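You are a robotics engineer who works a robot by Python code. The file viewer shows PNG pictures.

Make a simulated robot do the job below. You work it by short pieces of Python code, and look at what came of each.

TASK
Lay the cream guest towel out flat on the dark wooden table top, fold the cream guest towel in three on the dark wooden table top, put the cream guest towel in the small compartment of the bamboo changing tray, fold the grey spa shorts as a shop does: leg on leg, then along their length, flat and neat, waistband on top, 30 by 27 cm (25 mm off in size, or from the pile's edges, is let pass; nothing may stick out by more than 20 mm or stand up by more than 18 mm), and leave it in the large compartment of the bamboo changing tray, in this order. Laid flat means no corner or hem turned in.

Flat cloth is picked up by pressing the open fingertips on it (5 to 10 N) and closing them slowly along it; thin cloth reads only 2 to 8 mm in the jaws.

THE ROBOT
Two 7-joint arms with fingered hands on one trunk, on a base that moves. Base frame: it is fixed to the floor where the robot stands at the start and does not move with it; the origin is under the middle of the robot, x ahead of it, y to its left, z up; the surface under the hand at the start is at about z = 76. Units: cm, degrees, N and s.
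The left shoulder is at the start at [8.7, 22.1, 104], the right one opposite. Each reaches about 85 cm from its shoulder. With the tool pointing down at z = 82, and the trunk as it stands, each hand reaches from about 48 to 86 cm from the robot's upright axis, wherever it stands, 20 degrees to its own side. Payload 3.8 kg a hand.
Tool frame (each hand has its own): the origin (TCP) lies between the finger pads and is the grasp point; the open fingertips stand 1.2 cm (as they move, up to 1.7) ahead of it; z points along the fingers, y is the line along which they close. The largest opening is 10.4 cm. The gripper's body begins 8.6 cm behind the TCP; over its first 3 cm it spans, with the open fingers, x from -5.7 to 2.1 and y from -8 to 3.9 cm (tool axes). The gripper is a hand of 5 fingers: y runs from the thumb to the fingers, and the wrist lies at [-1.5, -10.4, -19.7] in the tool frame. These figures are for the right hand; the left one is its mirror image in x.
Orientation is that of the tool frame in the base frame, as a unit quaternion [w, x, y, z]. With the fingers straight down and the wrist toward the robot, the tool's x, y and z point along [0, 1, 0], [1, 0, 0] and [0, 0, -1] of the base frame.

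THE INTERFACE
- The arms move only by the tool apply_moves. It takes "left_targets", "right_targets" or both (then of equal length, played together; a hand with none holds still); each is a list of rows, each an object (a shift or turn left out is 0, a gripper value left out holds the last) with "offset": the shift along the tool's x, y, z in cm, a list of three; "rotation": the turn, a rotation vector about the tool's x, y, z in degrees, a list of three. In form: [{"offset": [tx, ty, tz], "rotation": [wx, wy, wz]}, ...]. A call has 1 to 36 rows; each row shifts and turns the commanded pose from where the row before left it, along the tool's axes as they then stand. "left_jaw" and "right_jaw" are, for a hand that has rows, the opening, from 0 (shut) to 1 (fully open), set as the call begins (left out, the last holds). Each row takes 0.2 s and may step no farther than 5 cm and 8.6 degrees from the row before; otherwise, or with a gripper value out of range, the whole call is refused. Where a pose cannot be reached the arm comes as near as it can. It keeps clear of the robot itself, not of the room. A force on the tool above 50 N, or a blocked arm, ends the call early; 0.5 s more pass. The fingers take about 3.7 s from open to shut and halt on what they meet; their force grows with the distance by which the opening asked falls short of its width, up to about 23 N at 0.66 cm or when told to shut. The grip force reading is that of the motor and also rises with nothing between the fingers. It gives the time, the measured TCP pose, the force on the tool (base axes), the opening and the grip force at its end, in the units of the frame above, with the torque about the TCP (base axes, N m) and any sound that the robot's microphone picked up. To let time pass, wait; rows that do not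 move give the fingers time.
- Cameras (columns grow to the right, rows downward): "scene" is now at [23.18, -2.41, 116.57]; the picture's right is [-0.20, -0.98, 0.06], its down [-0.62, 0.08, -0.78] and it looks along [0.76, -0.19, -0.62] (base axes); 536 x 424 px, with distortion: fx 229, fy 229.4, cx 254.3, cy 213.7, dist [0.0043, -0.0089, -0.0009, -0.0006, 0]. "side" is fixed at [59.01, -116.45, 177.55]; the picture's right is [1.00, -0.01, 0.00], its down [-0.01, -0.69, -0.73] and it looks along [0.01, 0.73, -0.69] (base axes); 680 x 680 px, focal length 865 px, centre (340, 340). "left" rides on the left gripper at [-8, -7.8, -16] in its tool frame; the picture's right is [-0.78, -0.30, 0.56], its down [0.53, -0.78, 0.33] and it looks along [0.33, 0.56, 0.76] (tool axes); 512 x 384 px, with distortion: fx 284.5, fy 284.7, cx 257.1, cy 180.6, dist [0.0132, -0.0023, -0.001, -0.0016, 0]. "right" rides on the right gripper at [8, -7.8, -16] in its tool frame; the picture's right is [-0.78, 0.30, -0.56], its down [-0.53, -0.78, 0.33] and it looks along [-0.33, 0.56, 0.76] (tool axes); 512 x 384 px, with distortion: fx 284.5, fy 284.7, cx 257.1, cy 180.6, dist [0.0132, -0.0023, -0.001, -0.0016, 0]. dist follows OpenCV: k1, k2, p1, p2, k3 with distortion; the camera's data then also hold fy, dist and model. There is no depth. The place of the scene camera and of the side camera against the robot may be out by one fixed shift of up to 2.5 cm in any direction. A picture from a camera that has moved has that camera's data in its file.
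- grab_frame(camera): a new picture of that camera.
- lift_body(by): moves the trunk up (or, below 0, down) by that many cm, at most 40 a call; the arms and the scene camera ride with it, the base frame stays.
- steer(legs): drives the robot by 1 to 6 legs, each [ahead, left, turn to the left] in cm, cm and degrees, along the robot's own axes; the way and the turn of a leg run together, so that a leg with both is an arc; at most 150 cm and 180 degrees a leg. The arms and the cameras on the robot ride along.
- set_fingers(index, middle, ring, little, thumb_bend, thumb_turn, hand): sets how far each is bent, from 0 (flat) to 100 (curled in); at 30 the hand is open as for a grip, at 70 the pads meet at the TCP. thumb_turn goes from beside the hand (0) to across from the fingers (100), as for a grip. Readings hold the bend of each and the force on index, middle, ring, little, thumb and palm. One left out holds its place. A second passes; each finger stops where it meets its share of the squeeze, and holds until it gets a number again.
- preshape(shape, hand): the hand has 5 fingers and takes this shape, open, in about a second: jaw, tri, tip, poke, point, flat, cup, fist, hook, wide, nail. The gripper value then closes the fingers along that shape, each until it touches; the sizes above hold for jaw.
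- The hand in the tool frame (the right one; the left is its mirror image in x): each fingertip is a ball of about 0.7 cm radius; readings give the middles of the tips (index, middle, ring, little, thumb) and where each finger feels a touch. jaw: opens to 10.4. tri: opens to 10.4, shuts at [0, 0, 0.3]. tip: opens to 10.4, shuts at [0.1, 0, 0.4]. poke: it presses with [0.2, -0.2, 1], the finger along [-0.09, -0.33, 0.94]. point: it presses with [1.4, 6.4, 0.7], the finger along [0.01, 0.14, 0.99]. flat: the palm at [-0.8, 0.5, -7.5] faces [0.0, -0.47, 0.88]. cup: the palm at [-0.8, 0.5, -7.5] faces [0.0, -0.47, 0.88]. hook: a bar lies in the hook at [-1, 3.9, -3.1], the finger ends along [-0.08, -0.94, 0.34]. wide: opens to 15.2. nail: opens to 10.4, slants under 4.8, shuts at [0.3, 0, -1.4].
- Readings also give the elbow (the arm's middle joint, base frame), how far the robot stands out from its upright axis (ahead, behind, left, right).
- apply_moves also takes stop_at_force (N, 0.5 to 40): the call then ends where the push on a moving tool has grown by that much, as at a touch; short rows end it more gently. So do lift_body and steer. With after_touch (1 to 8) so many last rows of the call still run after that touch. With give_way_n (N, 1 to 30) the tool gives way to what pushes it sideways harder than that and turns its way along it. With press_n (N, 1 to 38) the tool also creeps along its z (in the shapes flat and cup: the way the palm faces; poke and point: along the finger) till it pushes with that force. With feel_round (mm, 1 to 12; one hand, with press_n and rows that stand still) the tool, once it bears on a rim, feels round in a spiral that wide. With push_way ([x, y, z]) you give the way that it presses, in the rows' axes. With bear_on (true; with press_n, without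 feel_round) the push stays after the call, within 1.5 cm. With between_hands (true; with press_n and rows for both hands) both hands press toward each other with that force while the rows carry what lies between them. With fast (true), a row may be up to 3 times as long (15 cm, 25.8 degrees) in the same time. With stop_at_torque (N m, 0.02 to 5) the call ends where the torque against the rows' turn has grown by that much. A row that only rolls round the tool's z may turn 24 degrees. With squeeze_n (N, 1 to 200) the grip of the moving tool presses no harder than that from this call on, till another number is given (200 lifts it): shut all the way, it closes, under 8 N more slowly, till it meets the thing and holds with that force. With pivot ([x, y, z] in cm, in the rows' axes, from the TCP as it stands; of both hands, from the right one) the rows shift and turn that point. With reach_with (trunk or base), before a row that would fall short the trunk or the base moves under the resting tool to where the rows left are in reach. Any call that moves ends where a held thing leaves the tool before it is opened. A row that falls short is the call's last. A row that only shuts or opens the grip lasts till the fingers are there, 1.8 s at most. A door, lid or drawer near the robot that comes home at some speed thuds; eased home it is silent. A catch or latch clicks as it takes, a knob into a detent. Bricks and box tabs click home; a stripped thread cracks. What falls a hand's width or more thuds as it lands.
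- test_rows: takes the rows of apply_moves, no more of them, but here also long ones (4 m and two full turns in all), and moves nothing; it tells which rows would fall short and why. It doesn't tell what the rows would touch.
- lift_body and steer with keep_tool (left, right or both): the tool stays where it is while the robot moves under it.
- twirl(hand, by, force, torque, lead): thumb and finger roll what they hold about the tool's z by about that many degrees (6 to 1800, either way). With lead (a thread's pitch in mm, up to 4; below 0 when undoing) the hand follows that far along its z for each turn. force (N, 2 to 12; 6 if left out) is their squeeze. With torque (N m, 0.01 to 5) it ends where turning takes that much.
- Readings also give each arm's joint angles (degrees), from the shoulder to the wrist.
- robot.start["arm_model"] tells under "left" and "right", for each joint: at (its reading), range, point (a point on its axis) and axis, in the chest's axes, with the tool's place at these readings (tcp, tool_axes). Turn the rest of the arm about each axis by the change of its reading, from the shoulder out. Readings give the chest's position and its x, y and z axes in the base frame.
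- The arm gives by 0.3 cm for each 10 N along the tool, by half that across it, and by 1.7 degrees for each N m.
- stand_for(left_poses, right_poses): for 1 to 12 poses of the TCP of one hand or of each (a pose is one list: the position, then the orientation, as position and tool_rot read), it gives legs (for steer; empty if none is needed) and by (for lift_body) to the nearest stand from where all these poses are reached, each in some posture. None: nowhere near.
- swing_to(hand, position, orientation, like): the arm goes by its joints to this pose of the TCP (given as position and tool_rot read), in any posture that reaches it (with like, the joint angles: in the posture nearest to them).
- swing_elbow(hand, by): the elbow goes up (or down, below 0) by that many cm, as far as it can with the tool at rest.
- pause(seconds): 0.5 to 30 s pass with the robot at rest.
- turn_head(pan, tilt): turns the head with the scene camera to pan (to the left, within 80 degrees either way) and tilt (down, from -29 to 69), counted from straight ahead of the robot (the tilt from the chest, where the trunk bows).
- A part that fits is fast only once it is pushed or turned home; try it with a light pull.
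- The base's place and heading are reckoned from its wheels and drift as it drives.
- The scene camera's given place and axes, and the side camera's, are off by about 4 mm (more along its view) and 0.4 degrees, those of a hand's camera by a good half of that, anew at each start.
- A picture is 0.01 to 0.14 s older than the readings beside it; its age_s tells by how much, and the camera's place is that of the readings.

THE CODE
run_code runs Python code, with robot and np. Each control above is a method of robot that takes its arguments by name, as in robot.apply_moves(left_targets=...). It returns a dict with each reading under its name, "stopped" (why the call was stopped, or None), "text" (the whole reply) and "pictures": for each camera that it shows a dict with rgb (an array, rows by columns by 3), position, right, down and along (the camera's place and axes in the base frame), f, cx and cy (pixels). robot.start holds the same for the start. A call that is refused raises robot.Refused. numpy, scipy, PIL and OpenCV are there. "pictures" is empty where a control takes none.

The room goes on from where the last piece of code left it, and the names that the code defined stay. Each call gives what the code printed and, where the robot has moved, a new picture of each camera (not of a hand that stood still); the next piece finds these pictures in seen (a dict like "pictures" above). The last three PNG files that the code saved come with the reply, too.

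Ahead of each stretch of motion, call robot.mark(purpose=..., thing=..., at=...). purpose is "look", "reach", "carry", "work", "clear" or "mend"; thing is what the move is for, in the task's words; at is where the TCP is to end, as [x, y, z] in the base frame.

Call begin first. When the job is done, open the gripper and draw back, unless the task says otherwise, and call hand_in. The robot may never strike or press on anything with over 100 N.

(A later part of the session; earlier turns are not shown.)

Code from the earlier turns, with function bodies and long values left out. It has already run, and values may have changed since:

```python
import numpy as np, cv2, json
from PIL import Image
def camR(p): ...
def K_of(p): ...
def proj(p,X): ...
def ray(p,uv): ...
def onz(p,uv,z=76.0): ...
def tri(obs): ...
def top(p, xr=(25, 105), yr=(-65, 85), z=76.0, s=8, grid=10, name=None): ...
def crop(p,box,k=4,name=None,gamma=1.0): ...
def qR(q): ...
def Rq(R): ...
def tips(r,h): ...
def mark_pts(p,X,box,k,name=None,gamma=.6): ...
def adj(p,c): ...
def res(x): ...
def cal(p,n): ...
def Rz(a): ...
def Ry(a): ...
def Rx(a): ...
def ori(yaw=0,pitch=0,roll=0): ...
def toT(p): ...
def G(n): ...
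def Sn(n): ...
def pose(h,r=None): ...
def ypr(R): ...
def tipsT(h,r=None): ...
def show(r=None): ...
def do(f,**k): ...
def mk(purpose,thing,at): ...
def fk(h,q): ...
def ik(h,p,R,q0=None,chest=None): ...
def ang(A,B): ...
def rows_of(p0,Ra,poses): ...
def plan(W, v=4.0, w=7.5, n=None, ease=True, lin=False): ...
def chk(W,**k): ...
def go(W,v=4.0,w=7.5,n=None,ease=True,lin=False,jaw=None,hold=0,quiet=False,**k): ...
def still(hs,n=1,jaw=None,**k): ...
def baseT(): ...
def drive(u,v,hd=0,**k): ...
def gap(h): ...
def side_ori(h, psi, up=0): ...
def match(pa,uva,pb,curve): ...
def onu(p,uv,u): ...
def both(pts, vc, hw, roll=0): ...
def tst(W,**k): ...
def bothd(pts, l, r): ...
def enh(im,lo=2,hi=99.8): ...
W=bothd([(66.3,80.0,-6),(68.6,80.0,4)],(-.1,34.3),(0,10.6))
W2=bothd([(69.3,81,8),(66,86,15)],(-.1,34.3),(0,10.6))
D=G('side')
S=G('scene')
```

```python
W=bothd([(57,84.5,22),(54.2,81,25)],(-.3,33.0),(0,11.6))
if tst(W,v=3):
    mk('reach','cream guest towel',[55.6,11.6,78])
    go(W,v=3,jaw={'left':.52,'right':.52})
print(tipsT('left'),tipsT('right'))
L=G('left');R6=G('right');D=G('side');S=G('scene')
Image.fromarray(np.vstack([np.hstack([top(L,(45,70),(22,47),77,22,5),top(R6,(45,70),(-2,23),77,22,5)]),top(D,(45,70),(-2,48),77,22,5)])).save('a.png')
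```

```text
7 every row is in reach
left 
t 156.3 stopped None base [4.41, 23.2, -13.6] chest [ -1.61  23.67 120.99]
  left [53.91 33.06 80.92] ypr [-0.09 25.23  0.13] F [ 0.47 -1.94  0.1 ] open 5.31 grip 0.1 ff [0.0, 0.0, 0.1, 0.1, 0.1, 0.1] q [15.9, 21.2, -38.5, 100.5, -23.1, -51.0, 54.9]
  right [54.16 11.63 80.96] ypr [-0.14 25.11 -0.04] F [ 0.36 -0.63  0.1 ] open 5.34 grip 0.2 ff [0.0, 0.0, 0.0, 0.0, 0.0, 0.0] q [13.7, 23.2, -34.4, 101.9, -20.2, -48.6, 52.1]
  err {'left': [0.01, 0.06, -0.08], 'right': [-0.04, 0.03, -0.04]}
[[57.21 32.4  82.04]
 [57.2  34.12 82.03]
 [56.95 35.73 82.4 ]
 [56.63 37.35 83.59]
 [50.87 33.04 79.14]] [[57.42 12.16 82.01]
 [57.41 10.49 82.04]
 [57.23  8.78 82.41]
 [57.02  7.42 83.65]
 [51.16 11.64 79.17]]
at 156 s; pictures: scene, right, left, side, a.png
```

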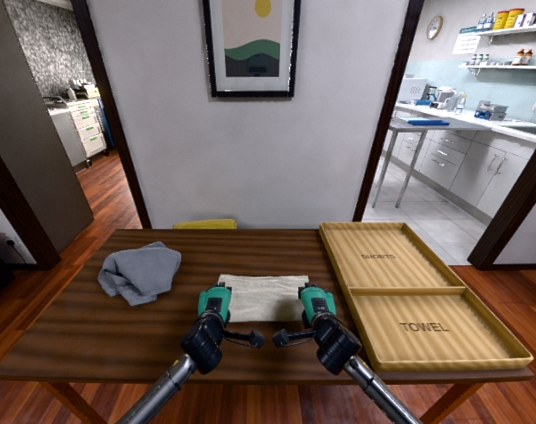

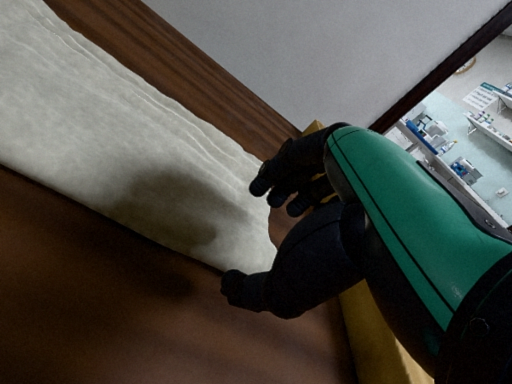

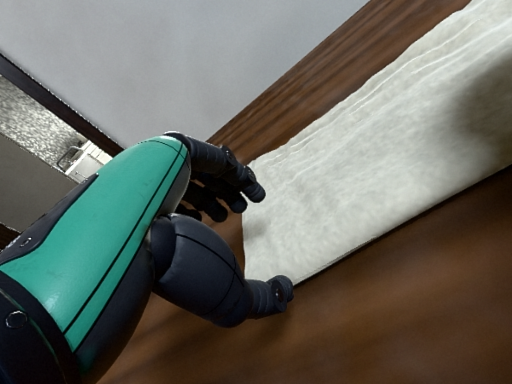

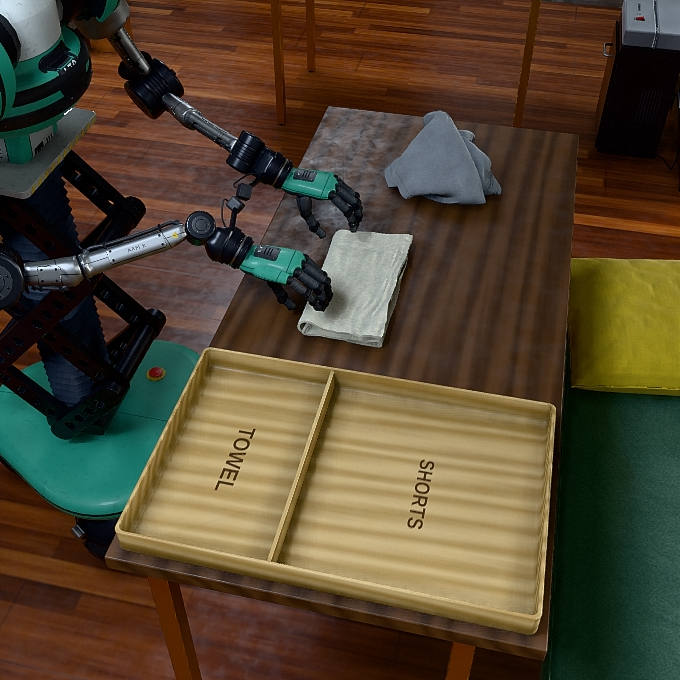

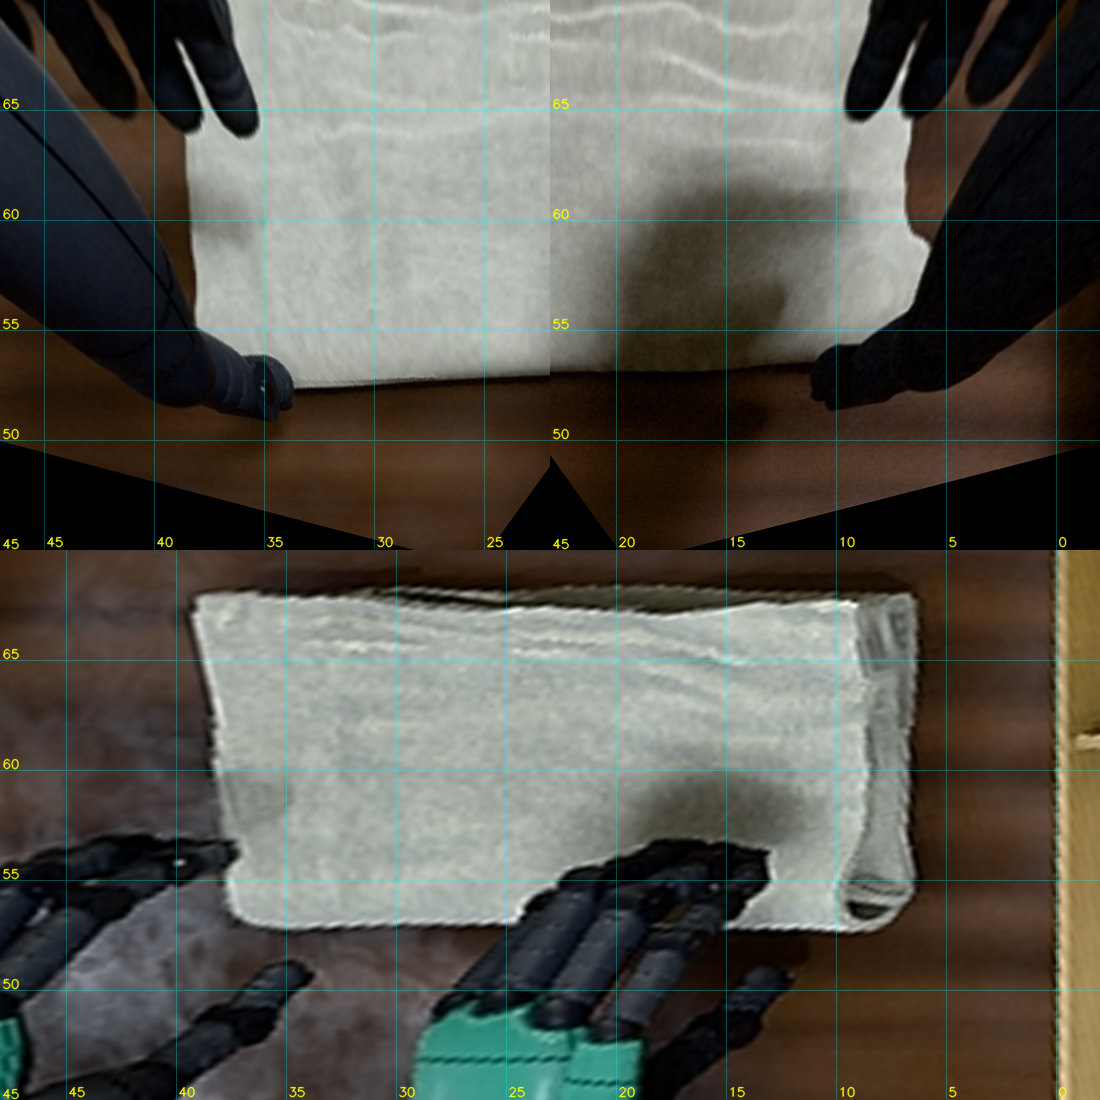

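```python
go({'left':[([54.0,33.0,78.7],ori(0,21))],'right':[([54.6,11.6,78.6],ori(0,21))]},n=3,quiet=True)
go({'left':[([55.0,33.0,78.15],ori(0,32))],'right':[([55.6,11.6,78.05],ori(0,32))]},n=8,ease=False,hold=4,jaw={'left':0,'right':0})
print(gap('left'),gap('right'))
L=G('left');R6=G('right');D=G('side')
a=crop(L,(200,130,380,320),4,None,1); b=crop(R6,(130,130,310,320),4,None,.7)
Image.fromarray(np.hstack([a,b])).save('a.png'); crop(D,(280,205,430,360),6,'b.png',1.2)
```

```text
t 160.2 stopped None base [4.41, 23.2, -13.6] chest [ -1.68  23.67 120.97]
  left [54.98 33.08 78.29] ypr [ 0.04 31.72  0.11] F [ 0.9  -2.46  3.8 ] open 0.0 grip 23.1 ff [0.0, 0.1, 0.0, 0.0, 0.1, 0.0] q [12.9, 17.7, -37.1, 93.1, -38.6, -40.7, 64.9]
  right [55.52 11.62 78.22] ypr [ 0.11 32.06  0.13] F [-0.32  0.03  3.5 ] open 0.0 grip 23.1 ff [0.1, 0.1, 0.1, 0.1, 0.3, 0.1] q [11.2, 19.4, -32.9, 93.6, -36.0, -36.9, 62.3]
  err {'left': [-0.02, 0.08, 0.14], 'right': [-0.08, 0.02, 0.17]}
[1.68 1.8  1.28] [1.8  2.02 1.57]
at 160 s; pictures: scene, right, left, side, a.png, b.png
```

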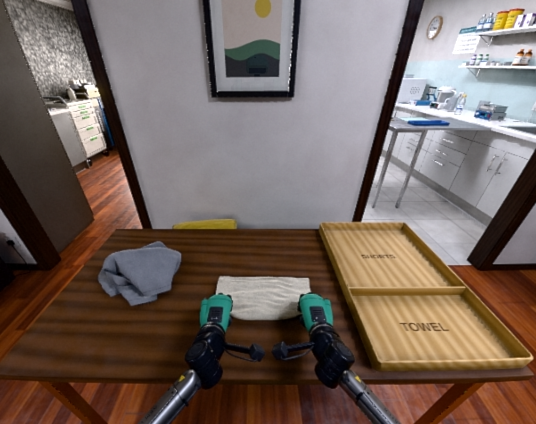

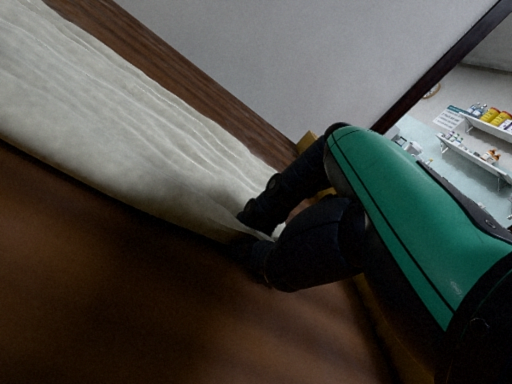

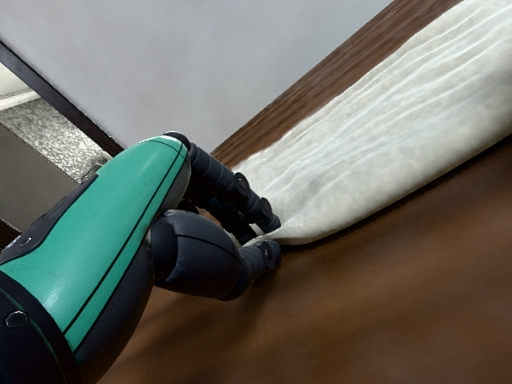

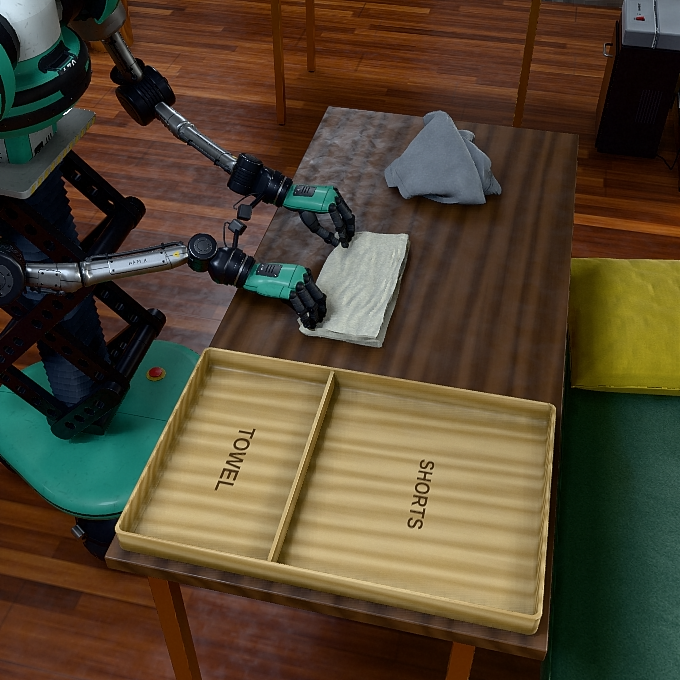

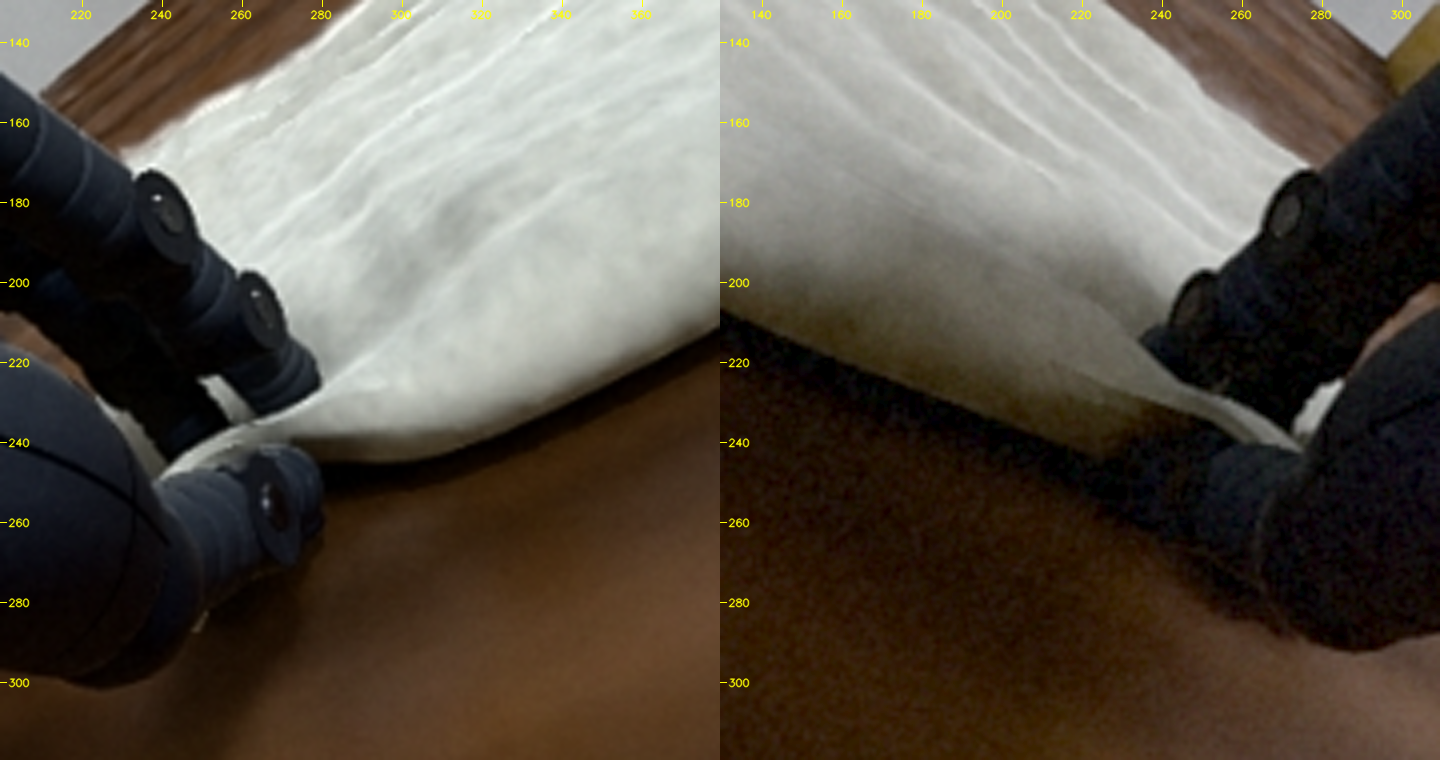

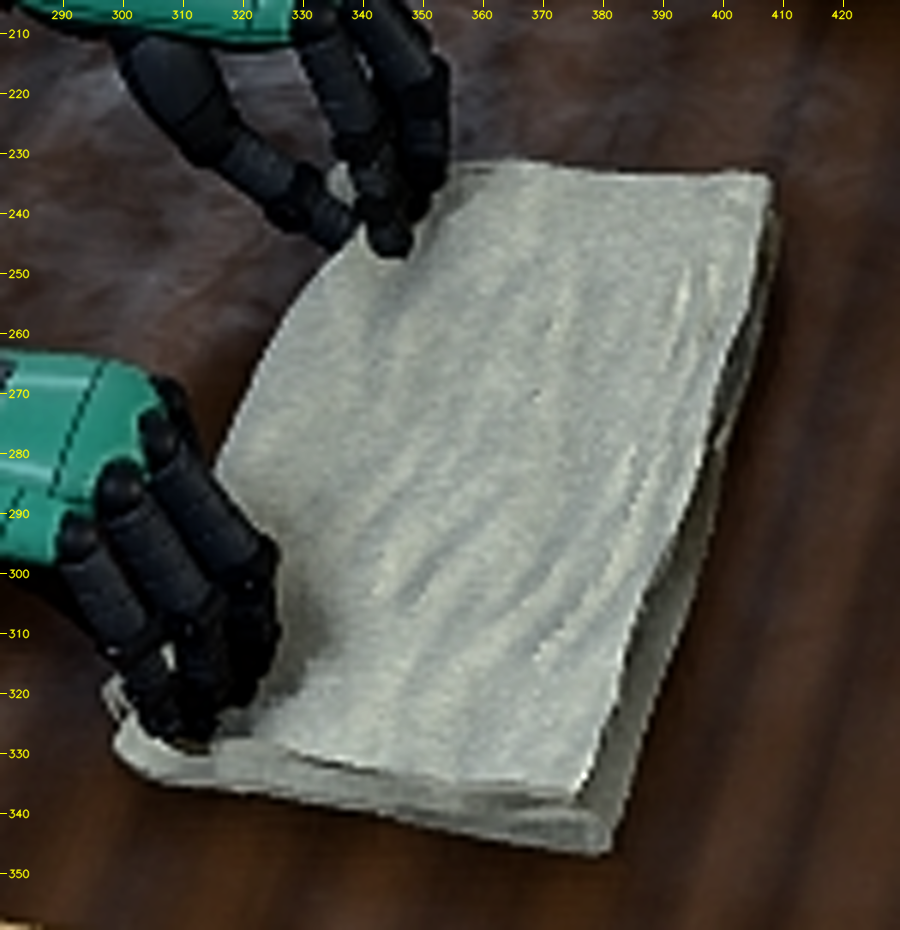

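```python
W=bothd([(57,84,28),(60.5,91,18),(60.5,98,10)],(-.3,33.1),(.2,11.5))
if tst(W,v=2.5):
    mk('carry','cream guest towel',[60.5,11.5,98])
    go(W,v=2.5); print(gap('left'),gap('right'))
D=G('side'); crop(D,(310,140,430,320),5,'b.png',1.1)
```

```text
11 every row is in reach
left 
t 163.2 stopped None base [4.41, 23.2, -13.6] chest [ -1.57  23.65 121.02]
  left [60.24 33.14 97.83] ypr [ 0.06  9.98 -0.13] F [ 0.35 -1.46 -0.1 ] open 0.0 grip 23.4 ff [0.0, 0.0, 0.0, 0.0, 0.1, 0.0] q [44.6, 14.4, -31.7, 96.3, 8.6, -82.6, 32.6]
  right [60.73 11.46 97.75] ypr [-0.21  9.81  0.03] F [-0.02  0.1  -0.5 ] open 0.0 grip 23.5 ff [0.0, 0.0, 0.0, 0.0, 0.1, 0.0] q [44.4, 18.2, -30.3, 96.6, 11.8, -81.3, 31.4]
  err {'left': [0.04, 0.04, -0.17], 'right': [0.03, -0.04, -0.25]}
[1.61 1.69 1.25] [1.76 1.88 1.38]
at 163 s; pictures: scene, right, left, side, b.png
```

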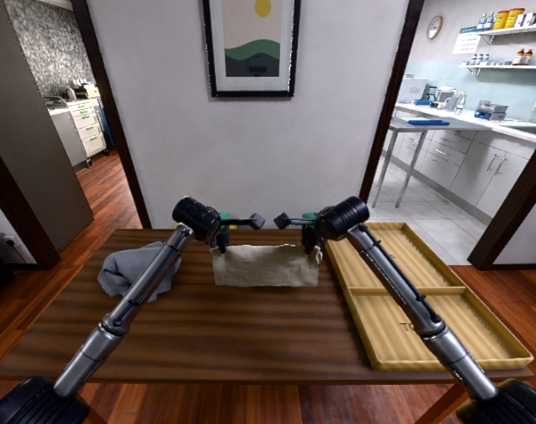

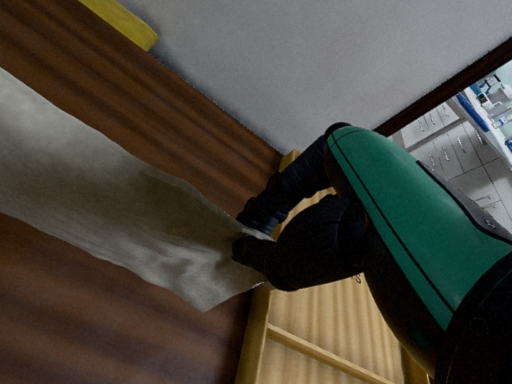

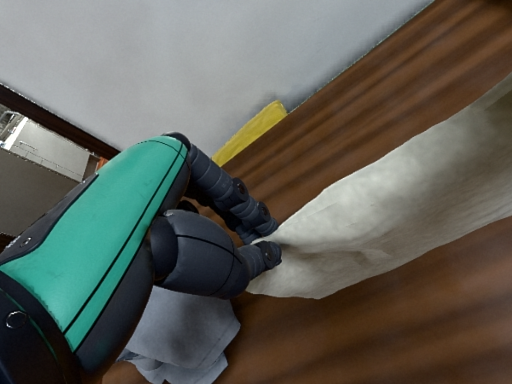

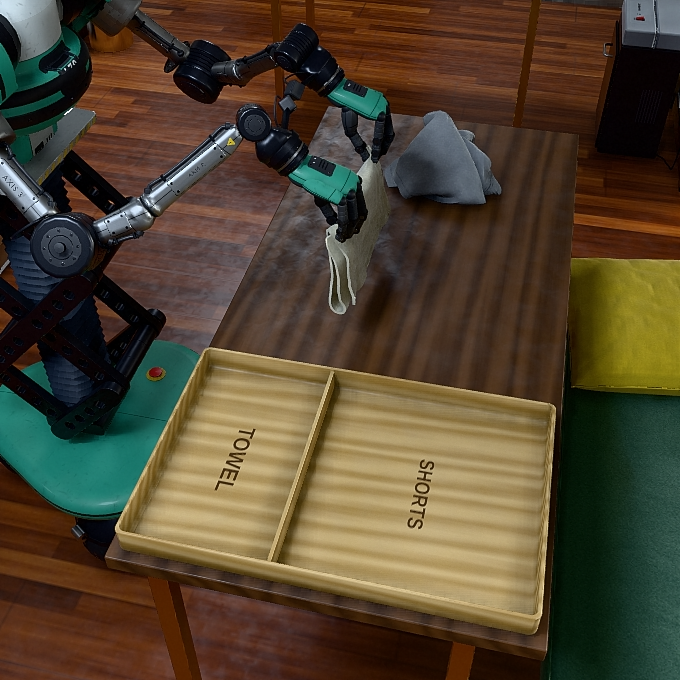

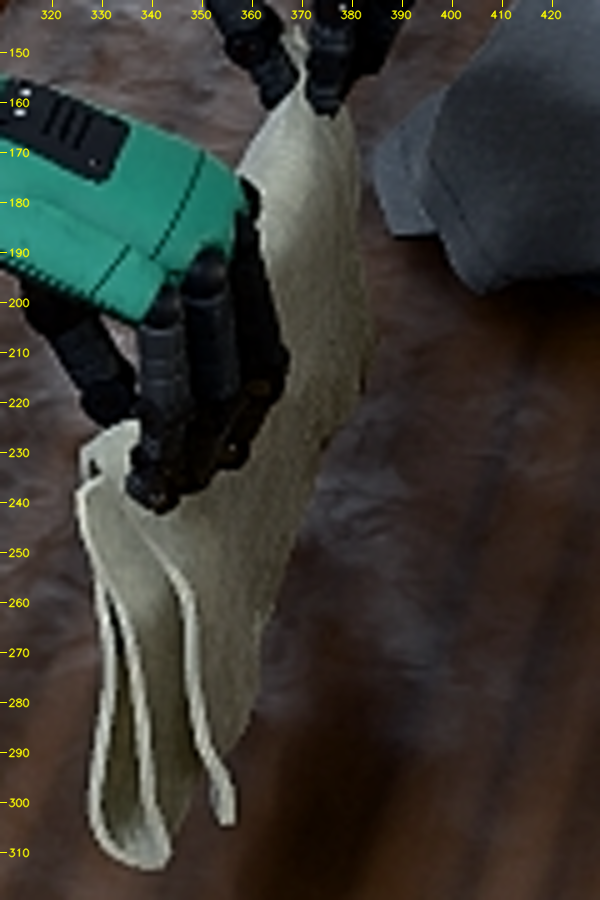

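```python
mk('carry','cream guest towel',[59,-32,98])
do(robot.steer,legs=[[0,-43.5,0]]); show(); print(baseT())
S=G('scene');D=G('side');L=G('left');R6=G('right')
Image.fromarray(np.hstack([top(p,(33,73),(-47,3),80.3,12,5) for p in (D,S)])).save('a.png')
Image.fromarray(np.hstack([top(p,(33,73),(-47,3),80.3,12,5) for p in (L,R6)])).save('b.png')
```

```text
t 166.9 stopped None base [-5.72, -20.37, -13.1] chest [ -1.31 -21.18 120.99]
  left [ 60.51 -11.64  97.83] ypr [ 0.22  9.98 -0.15] F [ 0.25 -1.48 -0.2 ] open 0.0 grip 22.1 ff [0.1, 0.0, 0.0, 0.0, 0.1, 0.0] q [44.6, 14.4, -31.7, 96.3, 8.6, -82.5, 32.7]
  right [ 61.08 -33.3   97.76] ypr [-0.12  9.87  0.12] F [ 0.07  0.12 -0.5 ] open 0.0 grip 22.9 ff [0.1, 0.0, 0.0, 0.0, 0.1, 0.1] q [44.5, 18.2, -30.3, 96.6, 11.8, -81.2, 31.4]
(array([ -0.81, -21.14,   0.  ]), 0.40000000000000036)
at 167 s; pictures: scene, right, left, side, a.png, b.png
```

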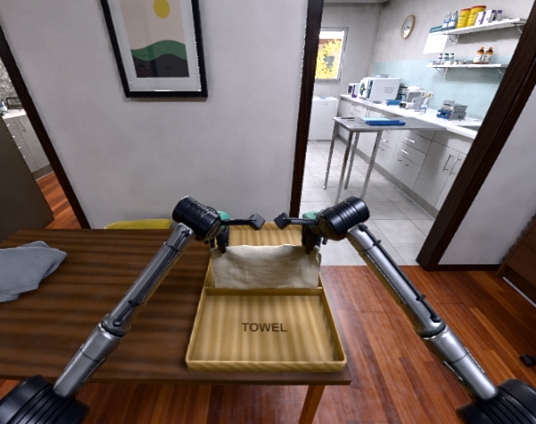

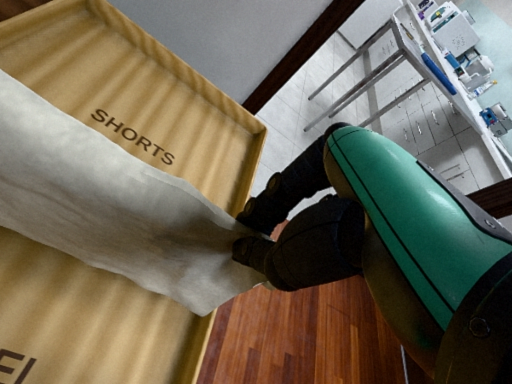

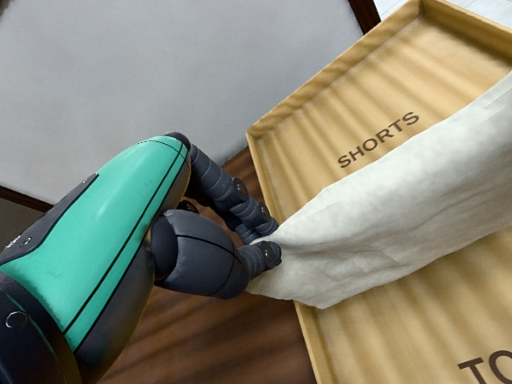

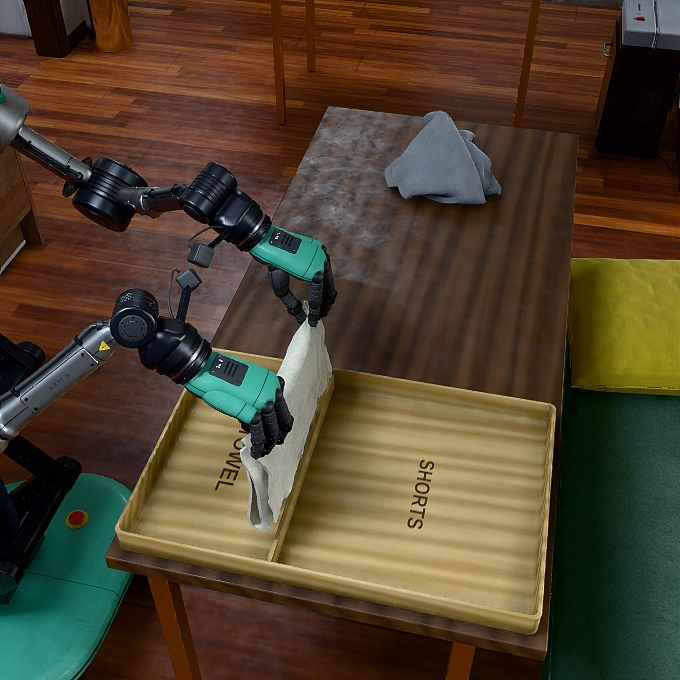

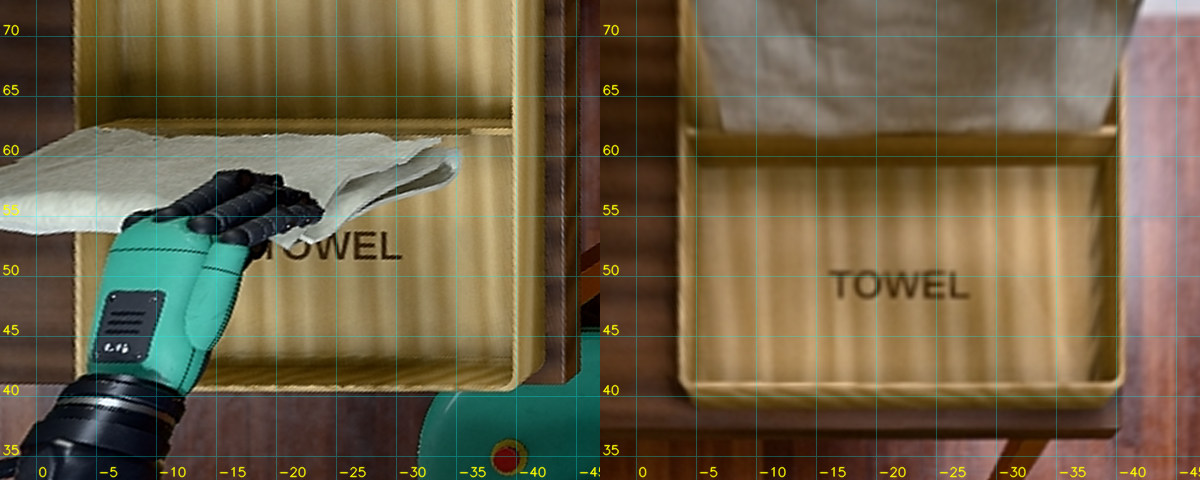

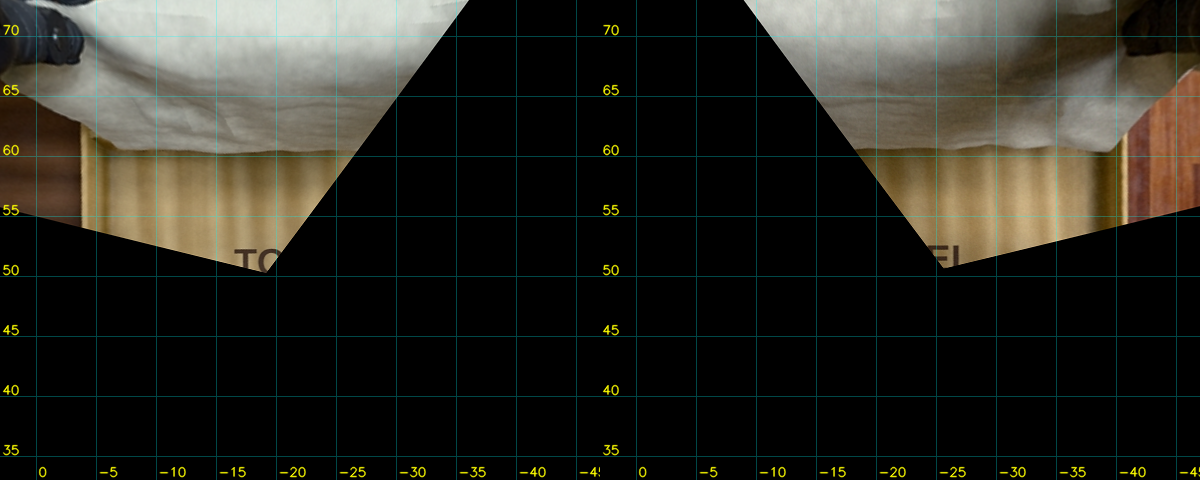

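```python
W=bothd([(58.2,93,10),(56.5,89.5,12),(52,84.3,15),(48,80.6,18),(46.6,79.2,20)],(-.3,-11.5),(.2,-33.1))
if tst(W,v=2.2):
    mk('carry','cream guest towel',[46.8,-33.1,79.2])
    go(W,v=2.2); print(gap('left'),gap('right'))
S=G('scene');D=G('side')
Image.fromarray(np.hstack([top(p,(33,73),(-47,3),78,12,5) for p in (D,S)])).save('a.png')
```

```text
13 every row is in reach
left 
t 171.1 stopped None base [-5.71, -20.37, -13.1] chest [ -1.38 -21.1  120.95]
  left [ 46.29 -11.5   79.53] ypr [ 0.18 20.22 -0.27] F [ 2.6  -1.84  5.3 ] open 0.0 grip 23.1 ff [0.1, 0.0, 0.0, 0.0, 0.1, 0.0] q [5.5, 25.7, -38.8, 112.9, -23.3, -56.9, 55.1]
  right [ 46.73 -33.06  79.32] ypr [-0.14 20.23  0.21] F [0.92 0.02 1.  ] open 0.0 grip 23.5 ff [0.0, 0.1, 0.1, 0.1, 0.0, 0.0] q [4.0, 28.6, -35.7, 113.5, -20.8, -54.5, 54.6]
  err {'left': [-0.01, -0.0, 0.33], 'right': [-0.07, 0.04, 0.12]}
[1.61 1.71 1.25] [1.68 1.88 1.38]
at 171 s; pictures: scene, right, left, side, a.png
```

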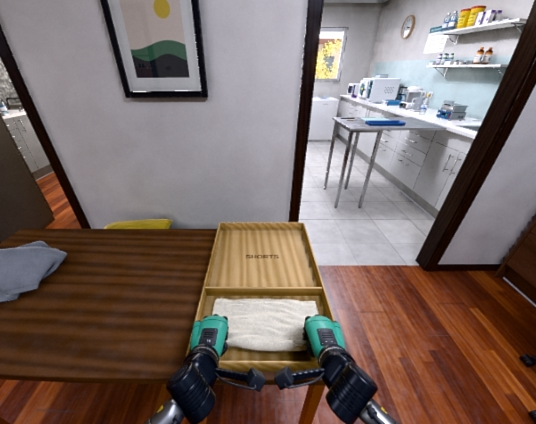

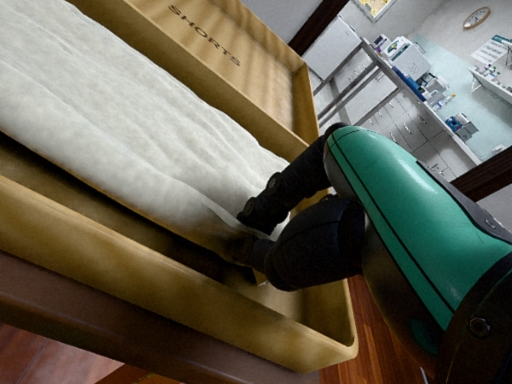

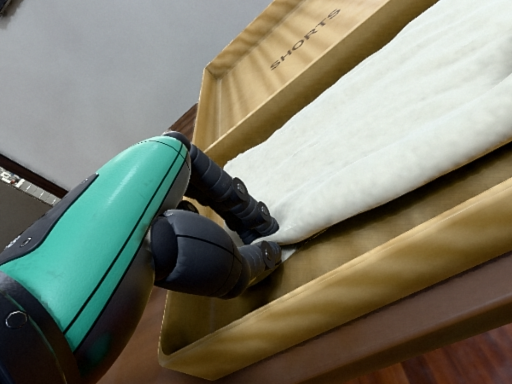

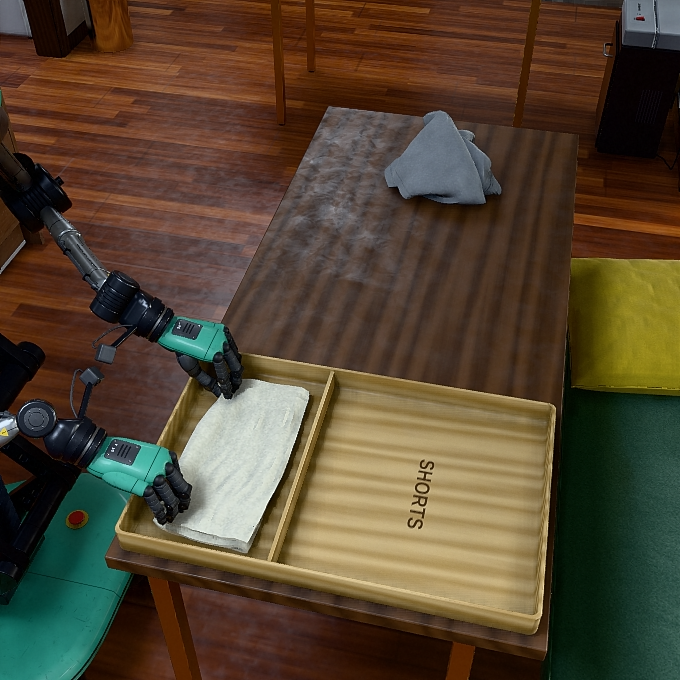

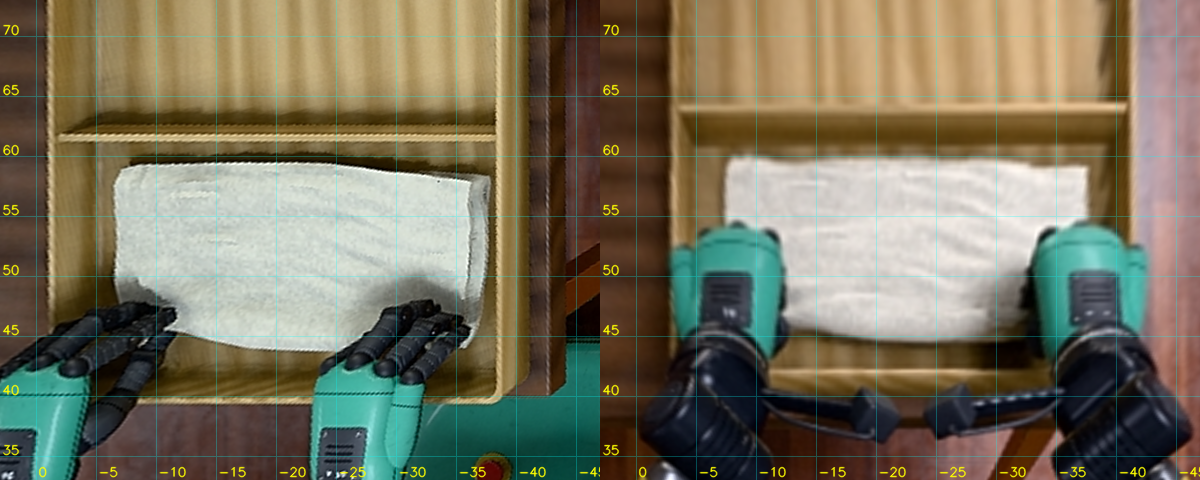

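```python
mk('clear','cream guest towel',[48,-33.1,95])
go(bothd([(46.4,79.9,14)],(-.2,-11.5),(.2,-33.1)),n=3,hold=1,jaw={'left':.22,'right':.22},quiet=True)
go(bothd([(45.3,80.0,8),(45.0,83,6),(48,96,8)],(-.1,-11.5),(.1,-33.1)),v=2.5)
S=G('scene');D=G('side')
Image.fromarray(np.hstack([top(p,(33,73),(-47,3),78,12,5) for p in (D,S)])).save('a.png')
```

```text
t 174.8 stopped None base [-5.72, -20.36, -13.1] chest [ -1.33 -21.1  120.96]
  left [ 47.99 -11.5   96.01] ypr [-0.28  7.46  0.41] F [ 0.26 -0.66  0.1 ] open 2.38 grip 0.1 ff [0.1, 0.0, 0.0, 0.1, 0.0, 0.0] q [28.0, 19.9, -31.8, 123.0, 4.5, -94.6, 36.5]
  right [ 48.26 -33.14  95.91] ypr [ 0.4   7.78 -0.17] F [ 0.1   0.02 -0.2 ] open 2.52 grip 0.1 ff [0.0, 0.1, 0.1, 0.0, 0.1, 0.1] q [26.8, 25.1, -29.2, 124.5, 8.8, -92.2, 37.0]
  err {'left': [0.09, -0.0, 0.01], 'right': [0.16, -0.04, -0.09]}
at 175 s; pictures: scene, right, left, side, a.png
```

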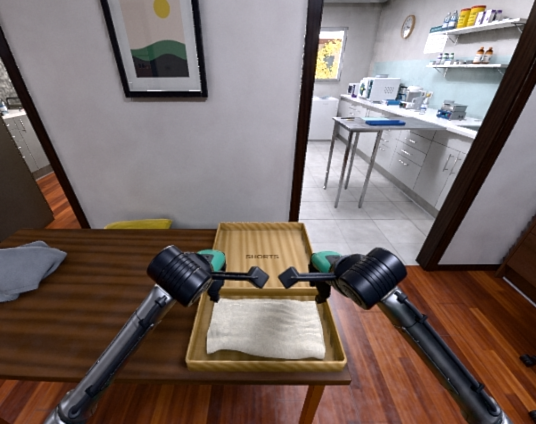

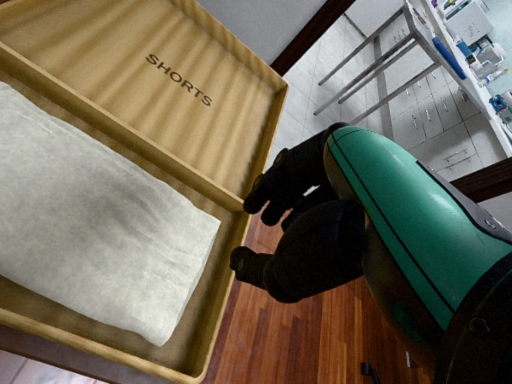

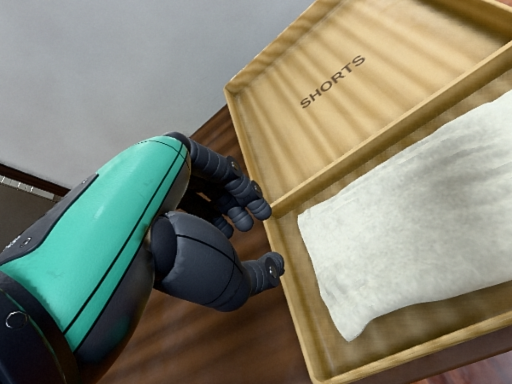

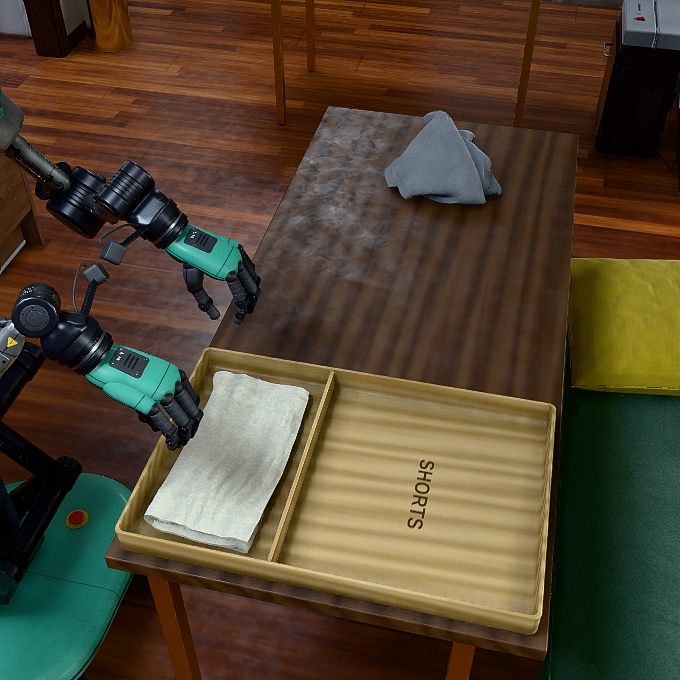

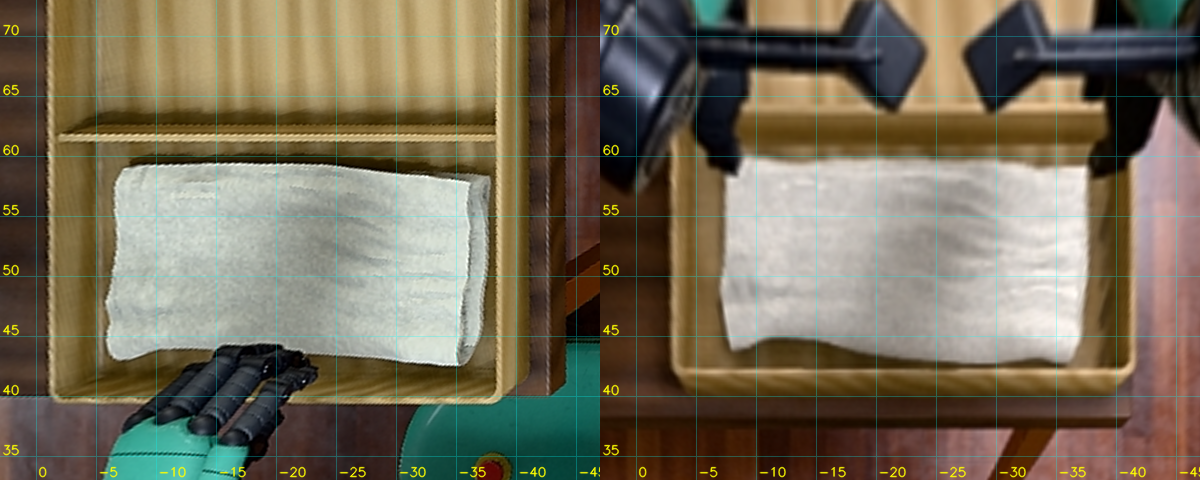

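```python
mk('reach','grey spa shorts',[54,38,96])
drive(4,50); show(); print(baseT())
S=G('scene');D=G('side');L=G('left');R6=G('right')
```

```text
t 179.4 stopped None base [16.23, 49.04, -13.8] chest [  3.66  51.08 120.98]
  left [53.03 60.49 95.97] ypr [-0.45  7.46  0.42] F [ 0.4  -0.83  0.2 ] open 2.38 grip 0.1 ff [0.0, 0.0, 0.0, 0.0, 0.0, 0.1] q [27.9, 19.9, -31.9, 123.0, 4.4, -94.5, 36.6]
  right [53.22 38.9  95.98] ypr [ 0.24  7.87 -0.23] F [0.25 0.26 0.  ] open 2.52 grip 0.1 ff [0.0, 0.0, 0.0, 0.0, 0.0, 0.0] q [26.9, 25.1, -29.2, 124.5, 8.8, -92.2, 37.0]
(array([ 4.33, 51.47,  0.  ]), -0.3000000000000007)
at 179 s; pictures: scene, right, left, side
```

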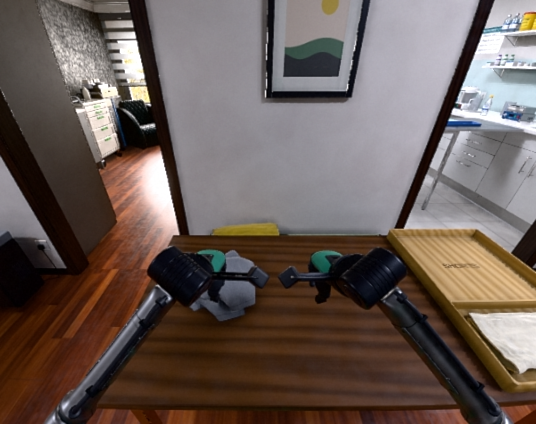

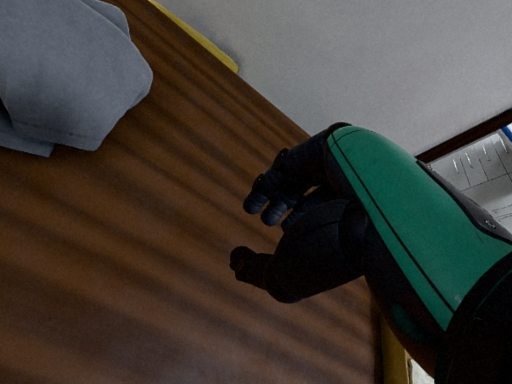

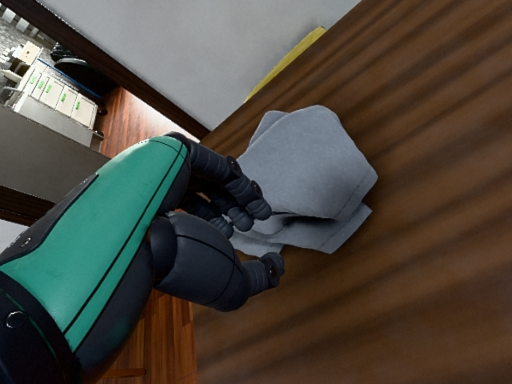

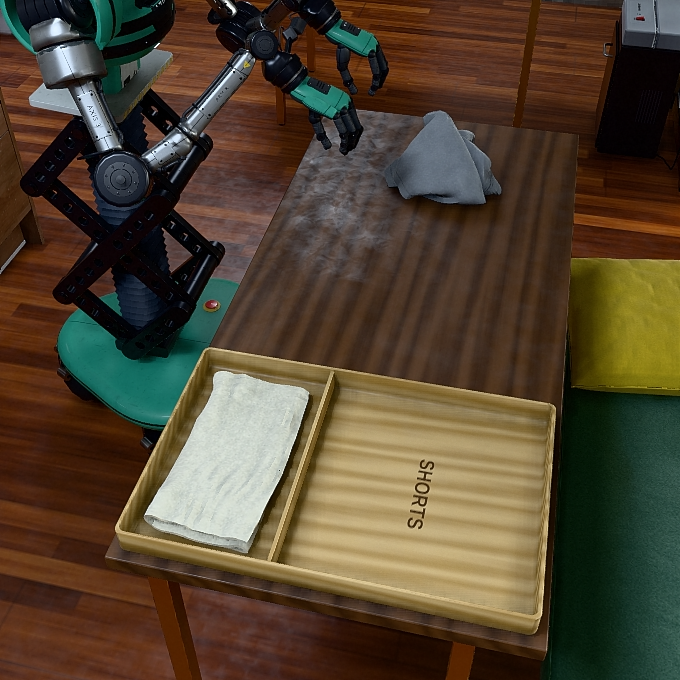

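```python
def enh2(im,lo,hi): return np.clip((im.astype(float)-lo)/(hi-lo)*255,0,255).astype(np.uint8)
Image.fromarray(enh2(crop(L,(215,95,390,265),6),30,190)).save('a.png')
Image.fromarray(enh2(crop(R6,(0,0,165,165),6),10,140)).save('b.png')
Image.fromarray(enh2(crop(D,(378,103,510,213),8),30,160)).save('c.png')
```

```text
at 179 s; pictures: a.png, b.png, c.png
```

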